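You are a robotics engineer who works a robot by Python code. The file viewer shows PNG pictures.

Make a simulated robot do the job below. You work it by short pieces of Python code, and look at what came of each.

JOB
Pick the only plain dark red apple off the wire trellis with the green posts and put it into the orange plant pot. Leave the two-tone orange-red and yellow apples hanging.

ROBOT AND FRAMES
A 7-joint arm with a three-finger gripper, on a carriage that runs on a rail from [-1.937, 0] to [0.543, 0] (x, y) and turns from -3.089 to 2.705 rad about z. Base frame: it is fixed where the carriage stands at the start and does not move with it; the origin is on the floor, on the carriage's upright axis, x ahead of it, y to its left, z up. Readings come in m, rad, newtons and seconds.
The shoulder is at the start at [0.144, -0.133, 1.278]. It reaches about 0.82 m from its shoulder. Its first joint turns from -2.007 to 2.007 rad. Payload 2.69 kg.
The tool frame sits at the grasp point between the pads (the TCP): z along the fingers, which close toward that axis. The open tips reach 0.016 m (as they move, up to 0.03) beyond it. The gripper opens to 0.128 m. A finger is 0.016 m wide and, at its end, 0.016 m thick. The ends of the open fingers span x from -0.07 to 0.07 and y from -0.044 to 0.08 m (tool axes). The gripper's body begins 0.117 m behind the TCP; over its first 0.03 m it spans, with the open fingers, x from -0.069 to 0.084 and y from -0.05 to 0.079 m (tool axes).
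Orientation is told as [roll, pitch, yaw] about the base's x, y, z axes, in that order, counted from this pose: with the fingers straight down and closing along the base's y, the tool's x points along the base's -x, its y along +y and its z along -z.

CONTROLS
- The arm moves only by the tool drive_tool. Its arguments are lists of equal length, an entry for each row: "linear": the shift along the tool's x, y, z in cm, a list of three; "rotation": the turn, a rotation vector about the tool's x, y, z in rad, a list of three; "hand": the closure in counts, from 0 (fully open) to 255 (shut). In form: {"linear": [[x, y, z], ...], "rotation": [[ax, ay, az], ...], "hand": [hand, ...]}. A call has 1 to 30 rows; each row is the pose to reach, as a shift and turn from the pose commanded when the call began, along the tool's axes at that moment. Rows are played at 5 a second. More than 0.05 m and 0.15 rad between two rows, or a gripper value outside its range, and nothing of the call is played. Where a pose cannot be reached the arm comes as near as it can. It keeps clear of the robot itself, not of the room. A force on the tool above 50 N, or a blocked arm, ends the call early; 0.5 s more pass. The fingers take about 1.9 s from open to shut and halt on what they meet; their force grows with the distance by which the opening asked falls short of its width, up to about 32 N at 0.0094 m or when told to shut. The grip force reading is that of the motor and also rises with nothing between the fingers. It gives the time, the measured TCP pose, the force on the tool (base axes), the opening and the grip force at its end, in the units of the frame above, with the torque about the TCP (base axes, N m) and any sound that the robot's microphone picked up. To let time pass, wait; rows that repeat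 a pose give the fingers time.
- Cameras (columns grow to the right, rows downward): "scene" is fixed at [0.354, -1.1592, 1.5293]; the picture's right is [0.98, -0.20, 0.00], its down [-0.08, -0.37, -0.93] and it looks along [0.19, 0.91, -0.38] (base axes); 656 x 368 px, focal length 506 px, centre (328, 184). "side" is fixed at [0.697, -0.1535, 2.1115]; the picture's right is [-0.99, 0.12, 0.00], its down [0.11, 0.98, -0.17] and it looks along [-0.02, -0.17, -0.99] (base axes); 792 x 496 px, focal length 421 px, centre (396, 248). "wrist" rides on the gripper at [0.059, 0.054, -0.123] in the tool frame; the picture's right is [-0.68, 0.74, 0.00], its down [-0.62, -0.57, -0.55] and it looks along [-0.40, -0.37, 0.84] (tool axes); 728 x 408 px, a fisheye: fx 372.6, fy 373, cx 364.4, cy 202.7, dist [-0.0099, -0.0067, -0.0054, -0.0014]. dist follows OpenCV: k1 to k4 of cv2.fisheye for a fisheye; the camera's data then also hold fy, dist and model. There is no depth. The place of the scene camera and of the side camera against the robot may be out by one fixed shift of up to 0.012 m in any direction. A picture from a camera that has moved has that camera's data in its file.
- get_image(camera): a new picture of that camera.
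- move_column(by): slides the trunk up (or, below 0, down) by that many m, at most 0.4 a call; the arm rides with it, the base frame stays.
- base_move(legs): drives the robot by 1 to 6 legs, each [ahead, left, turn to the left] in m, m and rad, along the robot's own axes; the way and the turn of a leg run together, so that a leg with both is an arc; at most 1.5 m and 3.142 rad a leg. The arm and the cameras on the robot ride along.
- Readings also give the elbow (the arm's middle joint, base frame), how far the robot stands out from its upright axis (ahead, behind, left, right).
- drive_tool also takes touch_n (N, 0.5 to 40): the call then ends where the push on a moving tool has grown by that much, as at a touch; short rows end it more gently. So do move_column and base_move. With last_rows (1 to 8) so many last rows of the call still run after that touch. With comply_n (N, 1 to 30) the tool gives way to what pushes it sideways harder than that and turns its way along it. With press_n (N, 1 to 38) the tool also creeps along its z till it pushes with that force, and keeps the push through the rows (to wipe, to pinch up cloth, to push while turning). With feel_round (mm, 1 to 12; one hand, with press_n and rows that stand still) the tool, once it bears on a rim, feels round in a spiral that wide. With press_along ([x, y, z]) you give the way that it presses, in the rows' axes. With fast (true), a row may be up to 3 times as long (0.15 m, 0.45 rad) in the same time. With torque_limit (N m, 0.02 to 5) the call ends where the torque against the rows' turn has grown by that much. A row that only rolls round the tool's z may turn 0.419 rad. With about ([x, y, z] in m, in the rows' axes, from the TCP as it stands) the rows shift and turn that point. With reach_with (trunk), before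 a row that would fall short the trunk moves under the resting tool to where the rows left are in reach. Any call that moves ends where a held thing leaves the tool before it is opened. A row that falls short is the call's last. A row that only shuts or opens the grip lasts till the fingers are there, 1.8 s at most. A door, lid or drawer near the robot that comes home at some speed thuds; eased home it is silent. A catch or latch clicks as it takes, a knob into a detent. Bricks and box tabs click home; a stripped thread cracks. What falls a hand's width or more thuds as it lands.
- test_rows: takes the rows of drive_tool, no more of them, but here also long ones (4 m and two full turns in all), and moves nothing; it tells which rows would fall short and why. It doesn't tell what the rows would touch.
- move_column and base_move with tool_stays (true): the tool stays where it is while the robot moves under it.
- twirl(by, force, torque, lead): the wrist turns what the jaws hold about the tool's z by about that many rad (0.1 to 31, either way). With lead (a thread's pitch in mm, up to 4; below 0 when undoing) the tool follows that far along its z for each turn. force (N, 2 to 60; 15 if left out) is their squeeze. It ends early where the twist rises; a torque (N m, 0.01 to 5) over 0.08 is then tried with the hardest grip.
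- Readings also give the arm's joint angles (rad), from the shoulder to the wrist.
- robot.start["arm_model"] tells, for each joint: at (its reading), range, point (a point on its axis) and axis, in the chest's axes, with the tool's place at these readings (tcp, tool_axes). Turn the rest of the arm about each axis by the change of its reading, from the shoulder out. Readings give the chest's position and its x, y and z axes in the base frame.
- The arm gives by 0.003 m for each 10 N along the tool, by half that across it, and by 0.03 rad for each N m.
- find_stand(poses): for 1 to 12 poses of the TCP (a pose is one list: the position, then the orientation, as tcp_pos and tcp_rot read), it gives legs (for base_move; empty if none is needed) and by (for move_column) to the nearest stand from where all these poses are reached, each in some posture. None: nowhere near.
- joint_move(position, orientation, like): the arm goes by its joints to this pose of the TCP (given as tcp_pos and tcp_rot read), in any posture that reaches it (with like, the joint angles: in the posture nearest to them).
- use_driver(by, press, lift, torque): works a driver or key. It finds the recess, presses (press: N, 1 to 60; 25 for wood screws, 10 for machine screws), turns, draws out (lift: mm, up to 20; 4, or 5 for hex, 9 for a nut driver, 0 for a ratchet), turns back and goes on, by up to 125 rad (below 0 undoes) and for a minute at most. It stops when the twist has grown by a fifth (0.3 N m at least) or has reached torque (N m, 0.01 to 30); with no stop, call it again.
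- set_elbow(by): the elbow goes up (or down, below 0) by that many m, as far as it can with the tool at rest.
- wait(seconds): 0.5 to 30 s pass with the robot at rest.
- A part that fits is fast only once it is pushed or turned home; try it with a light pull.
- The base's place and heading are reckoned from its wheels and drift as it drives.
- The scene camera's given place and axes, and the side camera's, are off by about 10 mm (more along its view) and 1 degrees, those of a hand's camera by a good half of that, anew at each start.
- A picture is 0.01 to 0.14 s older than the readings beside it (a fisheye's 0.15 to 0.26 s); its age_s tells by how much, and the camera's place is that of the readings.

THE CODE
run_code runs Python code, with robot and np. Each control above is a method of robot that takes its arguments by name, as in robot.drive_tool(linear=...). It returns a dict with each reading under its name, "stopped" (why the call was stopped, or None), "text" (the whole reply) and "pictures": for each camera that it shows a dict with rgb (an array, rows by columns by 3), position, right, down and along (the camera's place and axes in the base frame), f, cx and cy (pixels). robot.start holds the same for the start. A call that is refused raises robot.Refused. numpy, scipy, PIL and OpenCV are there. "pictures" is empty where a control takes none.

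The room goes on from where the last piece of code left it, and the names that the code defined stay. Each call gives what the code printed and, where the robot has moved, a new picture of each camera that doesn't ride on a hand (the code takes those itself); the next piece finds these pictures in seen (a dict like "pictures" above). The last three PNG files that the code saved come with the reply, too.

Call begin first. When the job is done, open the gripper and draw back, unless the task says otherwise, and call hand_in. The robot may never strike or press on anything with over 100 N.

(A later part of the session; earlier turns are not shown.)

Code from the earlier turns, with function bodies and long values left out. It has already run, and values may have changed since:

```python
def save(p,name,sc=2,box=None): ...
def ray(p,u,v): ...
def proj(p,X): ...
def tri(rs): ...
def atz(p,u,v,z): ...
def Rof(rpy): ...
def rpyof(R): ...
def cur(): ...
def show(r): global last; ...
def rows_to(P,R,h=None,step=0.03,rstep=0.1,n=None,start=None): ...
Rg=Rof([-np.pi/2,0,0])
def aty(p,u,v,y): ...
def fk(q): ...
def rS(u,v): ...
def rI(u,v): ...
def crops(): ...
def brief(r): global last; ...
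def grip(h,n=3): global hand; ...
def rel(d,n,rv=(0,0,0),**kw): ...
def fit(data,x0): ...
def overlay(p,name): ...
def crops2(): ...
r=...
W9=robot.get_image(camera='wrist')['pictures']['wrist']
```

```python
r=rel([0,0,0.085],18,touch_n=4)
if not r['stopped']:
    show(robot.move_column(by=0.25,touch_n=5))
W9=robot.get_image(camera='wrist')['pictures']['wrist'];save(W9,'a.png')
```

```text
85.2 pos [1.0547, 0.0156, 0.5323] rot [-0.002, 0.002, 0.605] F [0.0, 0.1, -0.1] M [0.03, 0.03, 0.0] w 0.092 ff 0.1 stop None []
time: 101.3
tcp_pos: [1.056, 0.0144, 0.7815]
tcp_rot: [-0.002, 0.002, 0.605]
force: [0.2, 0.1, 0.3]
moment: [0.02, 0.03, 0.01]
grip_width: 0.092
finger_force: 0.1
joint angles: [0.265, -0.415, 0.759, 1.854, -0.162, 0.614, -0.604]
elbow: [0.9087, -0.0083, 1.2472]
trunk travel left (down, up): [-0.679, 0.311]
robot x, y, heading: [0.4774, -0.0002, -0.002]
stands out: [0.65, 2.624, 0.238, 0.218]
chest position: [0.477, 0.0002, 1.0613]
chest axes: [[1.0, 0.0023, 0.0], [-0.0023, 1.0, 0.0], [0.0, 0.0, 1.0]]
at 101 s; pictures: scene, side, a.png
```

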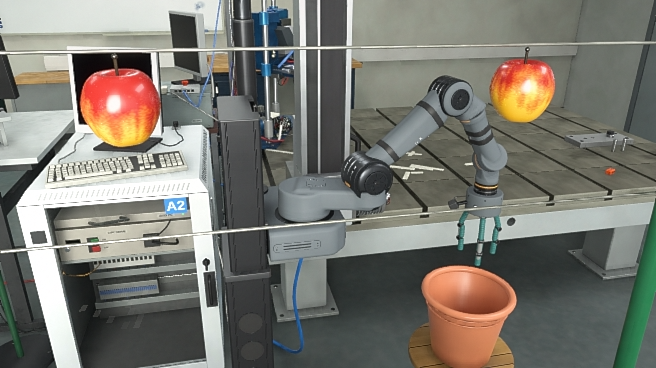

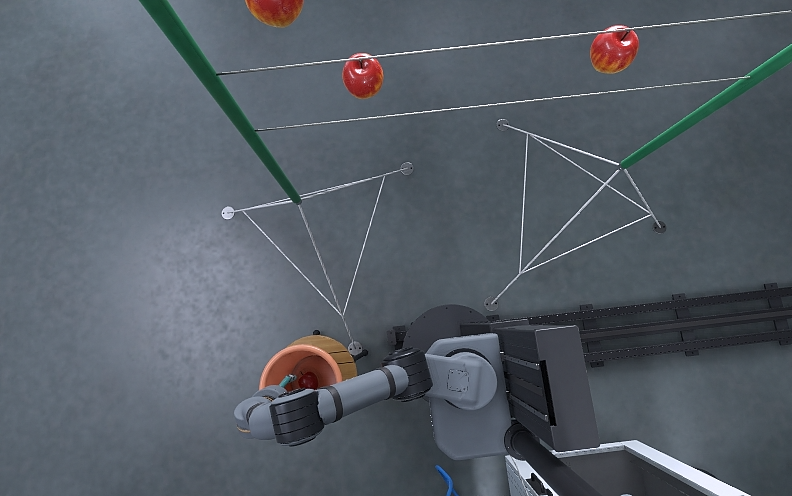

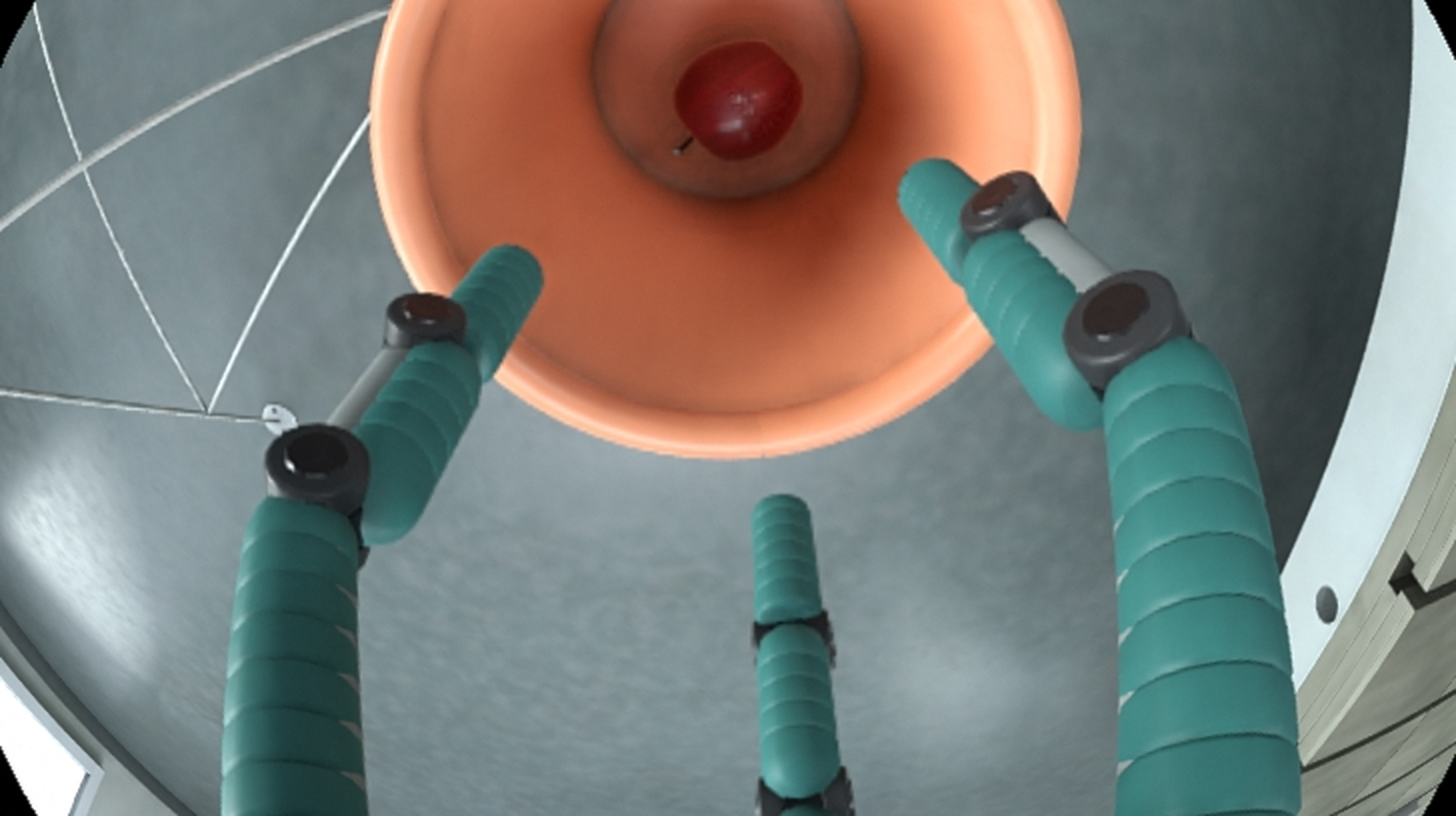

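```python
grip(0,4)
brief(robot.move_column(by=0.23))
brief(robot.base_move(legs=[[-0.32,0,0]]))
rw=rows_to([0.56,-0.40,1.18],Rg,n=30)
t=robot.test_rows(**rw)['text'];print(t)
if t.startswith('every'):
    show(robot.drive_tool(**rw))
brief(robot.wait(seconds=2))
W9=robot.get_image(camera='wrist')['pictures']['wrist'];save(W9,'a.png');crops2()
```

```text
102.9 pos [1.0561, 0.0144, 0.782] rot [-0.002, 0.002, 0.605] F [-0.1, -0.2, 0.6] M [0.02, 0.04, 0.02] w 0.1279 ff 0.0 stop None []
106.0 pos [1.0551, 0.0157, 1.011] rot [-0.002, 0.002, 0.605] F [-1.4, -1.0, 1.1] M [-0.05, 0.02, 0.01] w 0.1279 ff 0.0 stop None []
108.5 pos [0.7387, 0.0156, 1.0125] rot [-0.002, 0.001, 0.602] F [-0.8, -0.4, -0.4] M [0.05, -0.03, 0.0] w 0.1279 ff 0.0 stop None []
every row is in reach
time: 115.0
tcp_pos: [0.5604, -0.4012, 1.181]
tcp_rot: [-1.568, 0.0, -0.004]
force: [0.5, 0.3, -0.2]
moment: [0.01, -0.03, -0.02]
grip_width: 0.1279
finger_force: 0.1
joint angles: [0.932, -0.953, 0.997, 2.351, -2.159, 1.902, 1.164]
elbow: [0.5771, -0.1209, 1.4134]
joints allow a turn about the tool's z of: [2.269, -4.189]
trunk travel left (down, up): [-0.908, 0.082]
robot x, y, heading: [0.1618, 0.0037, 0.003]
stands out: [0.592, 2.308, 0.238, 0.417]
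chest position: [0.1607, 0.0005, 1.2898]
chest axes: [[1.0, 0.0008, -0.0001], [-0.0008, 1.0, -0.0003], [0.0001, 0.0003, 1.0]]
117.0 pos [0.5603, -0.4014, 1.1808] rot [-1.568, 0.001, -0.002] F [0.1, 0.1, -0.6] M [-0.01, 0.01, -0.01] w 0.1279 ff 0.1 stop None []
at 117 s; pictures: scene, side, a.png, b.png
```

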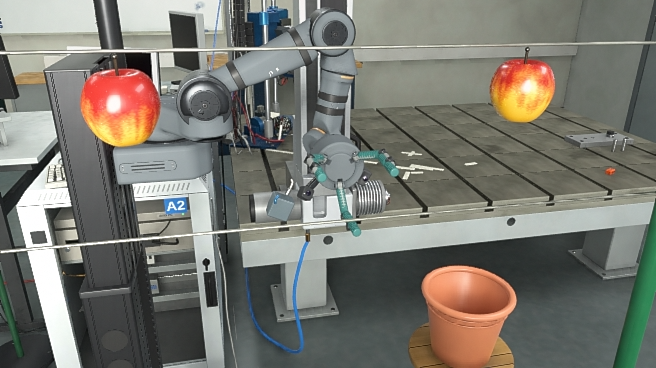

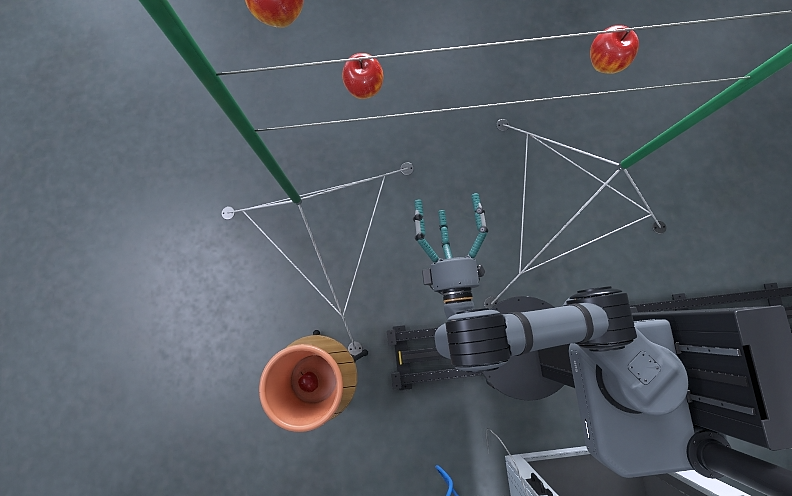

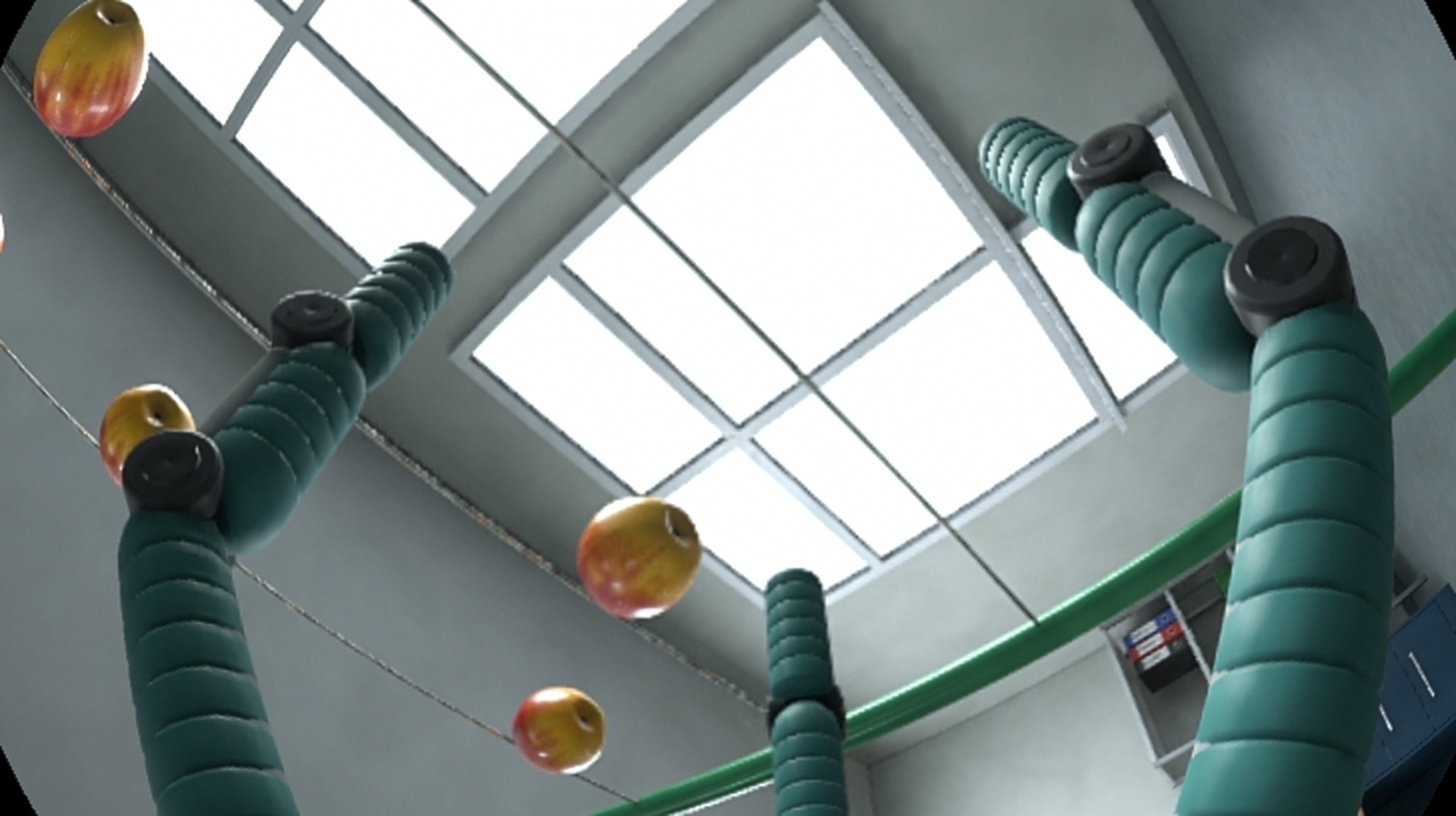

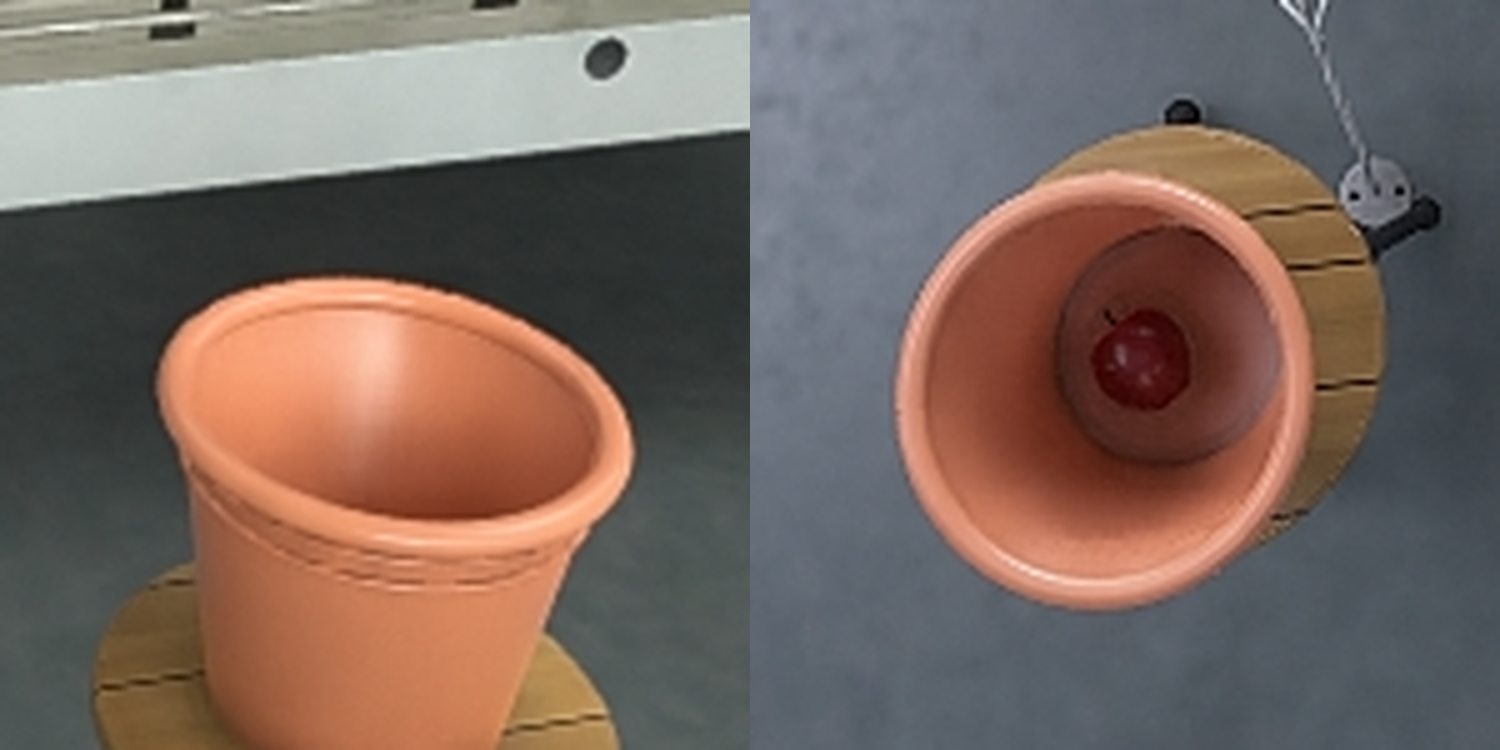

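```python
Rl=Rof([-np.pi/2,0,-0.55])
rw=rows_to([0.50,-0.38,1.20],Rl,n=12)
t=robot.test_rows(**rw)['text'];print(t)
if t.startswith('every'):
    brief(robot.drive_tool(**rw))
brief(robot.wait(seconds=1))
W9=robot.get_image(camera='wrist')['pictures']['wrist'];save(W9,'a.png')
```

```text
every row is in reach
119.9 pos [0.5005, -0.3797, 1.2001] rot [-1.57, 0.0, -0.545] F [0.3, -0.7, 1.1] M [0.0, 0.02, 0.01] w 0.1279 ff 0.0 stop None []
120.9 pos [0.5, -0.3792, 1.1999] rot [-1.57, 0.0, -0.543] F [1.1, 0.1, 0.1] M [-0.01, 0.0, 0.01] w 0.1279 ff 0.0 stop None []
at 121 s; pictures: scene, side, a.png
```

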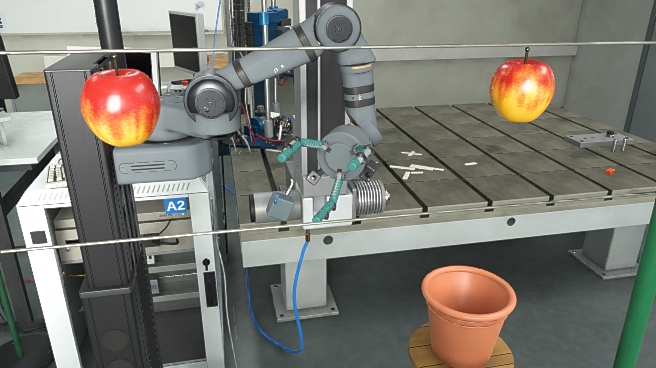

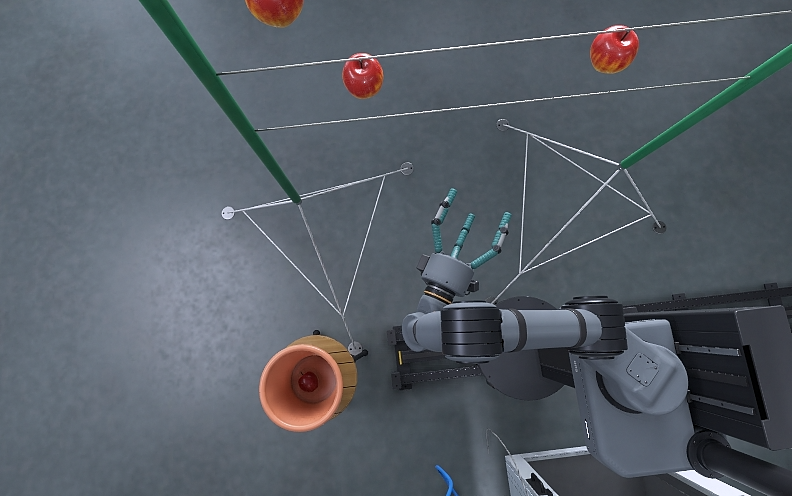

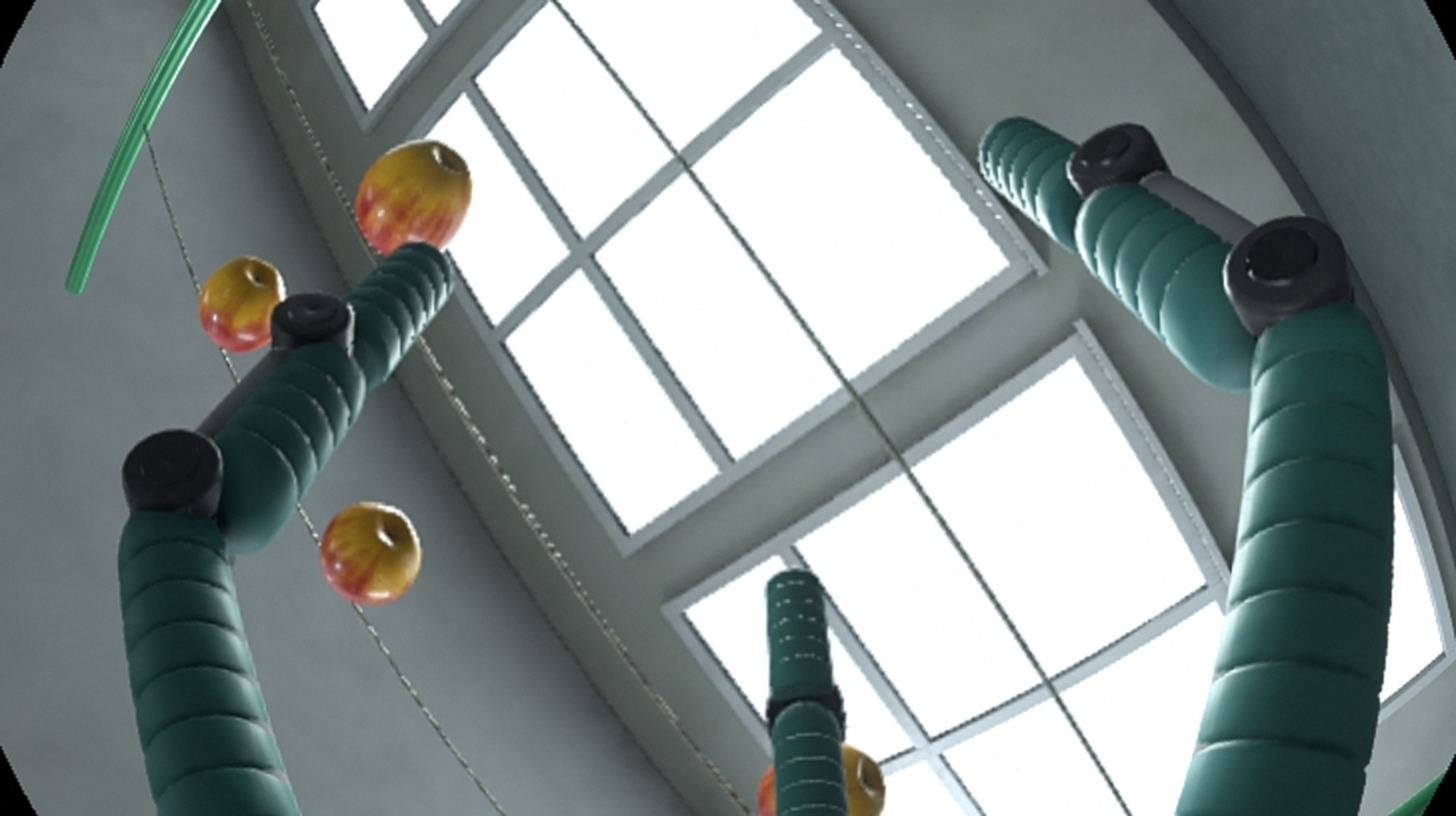

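Request:
hand_in()

```text
Handed in.
```

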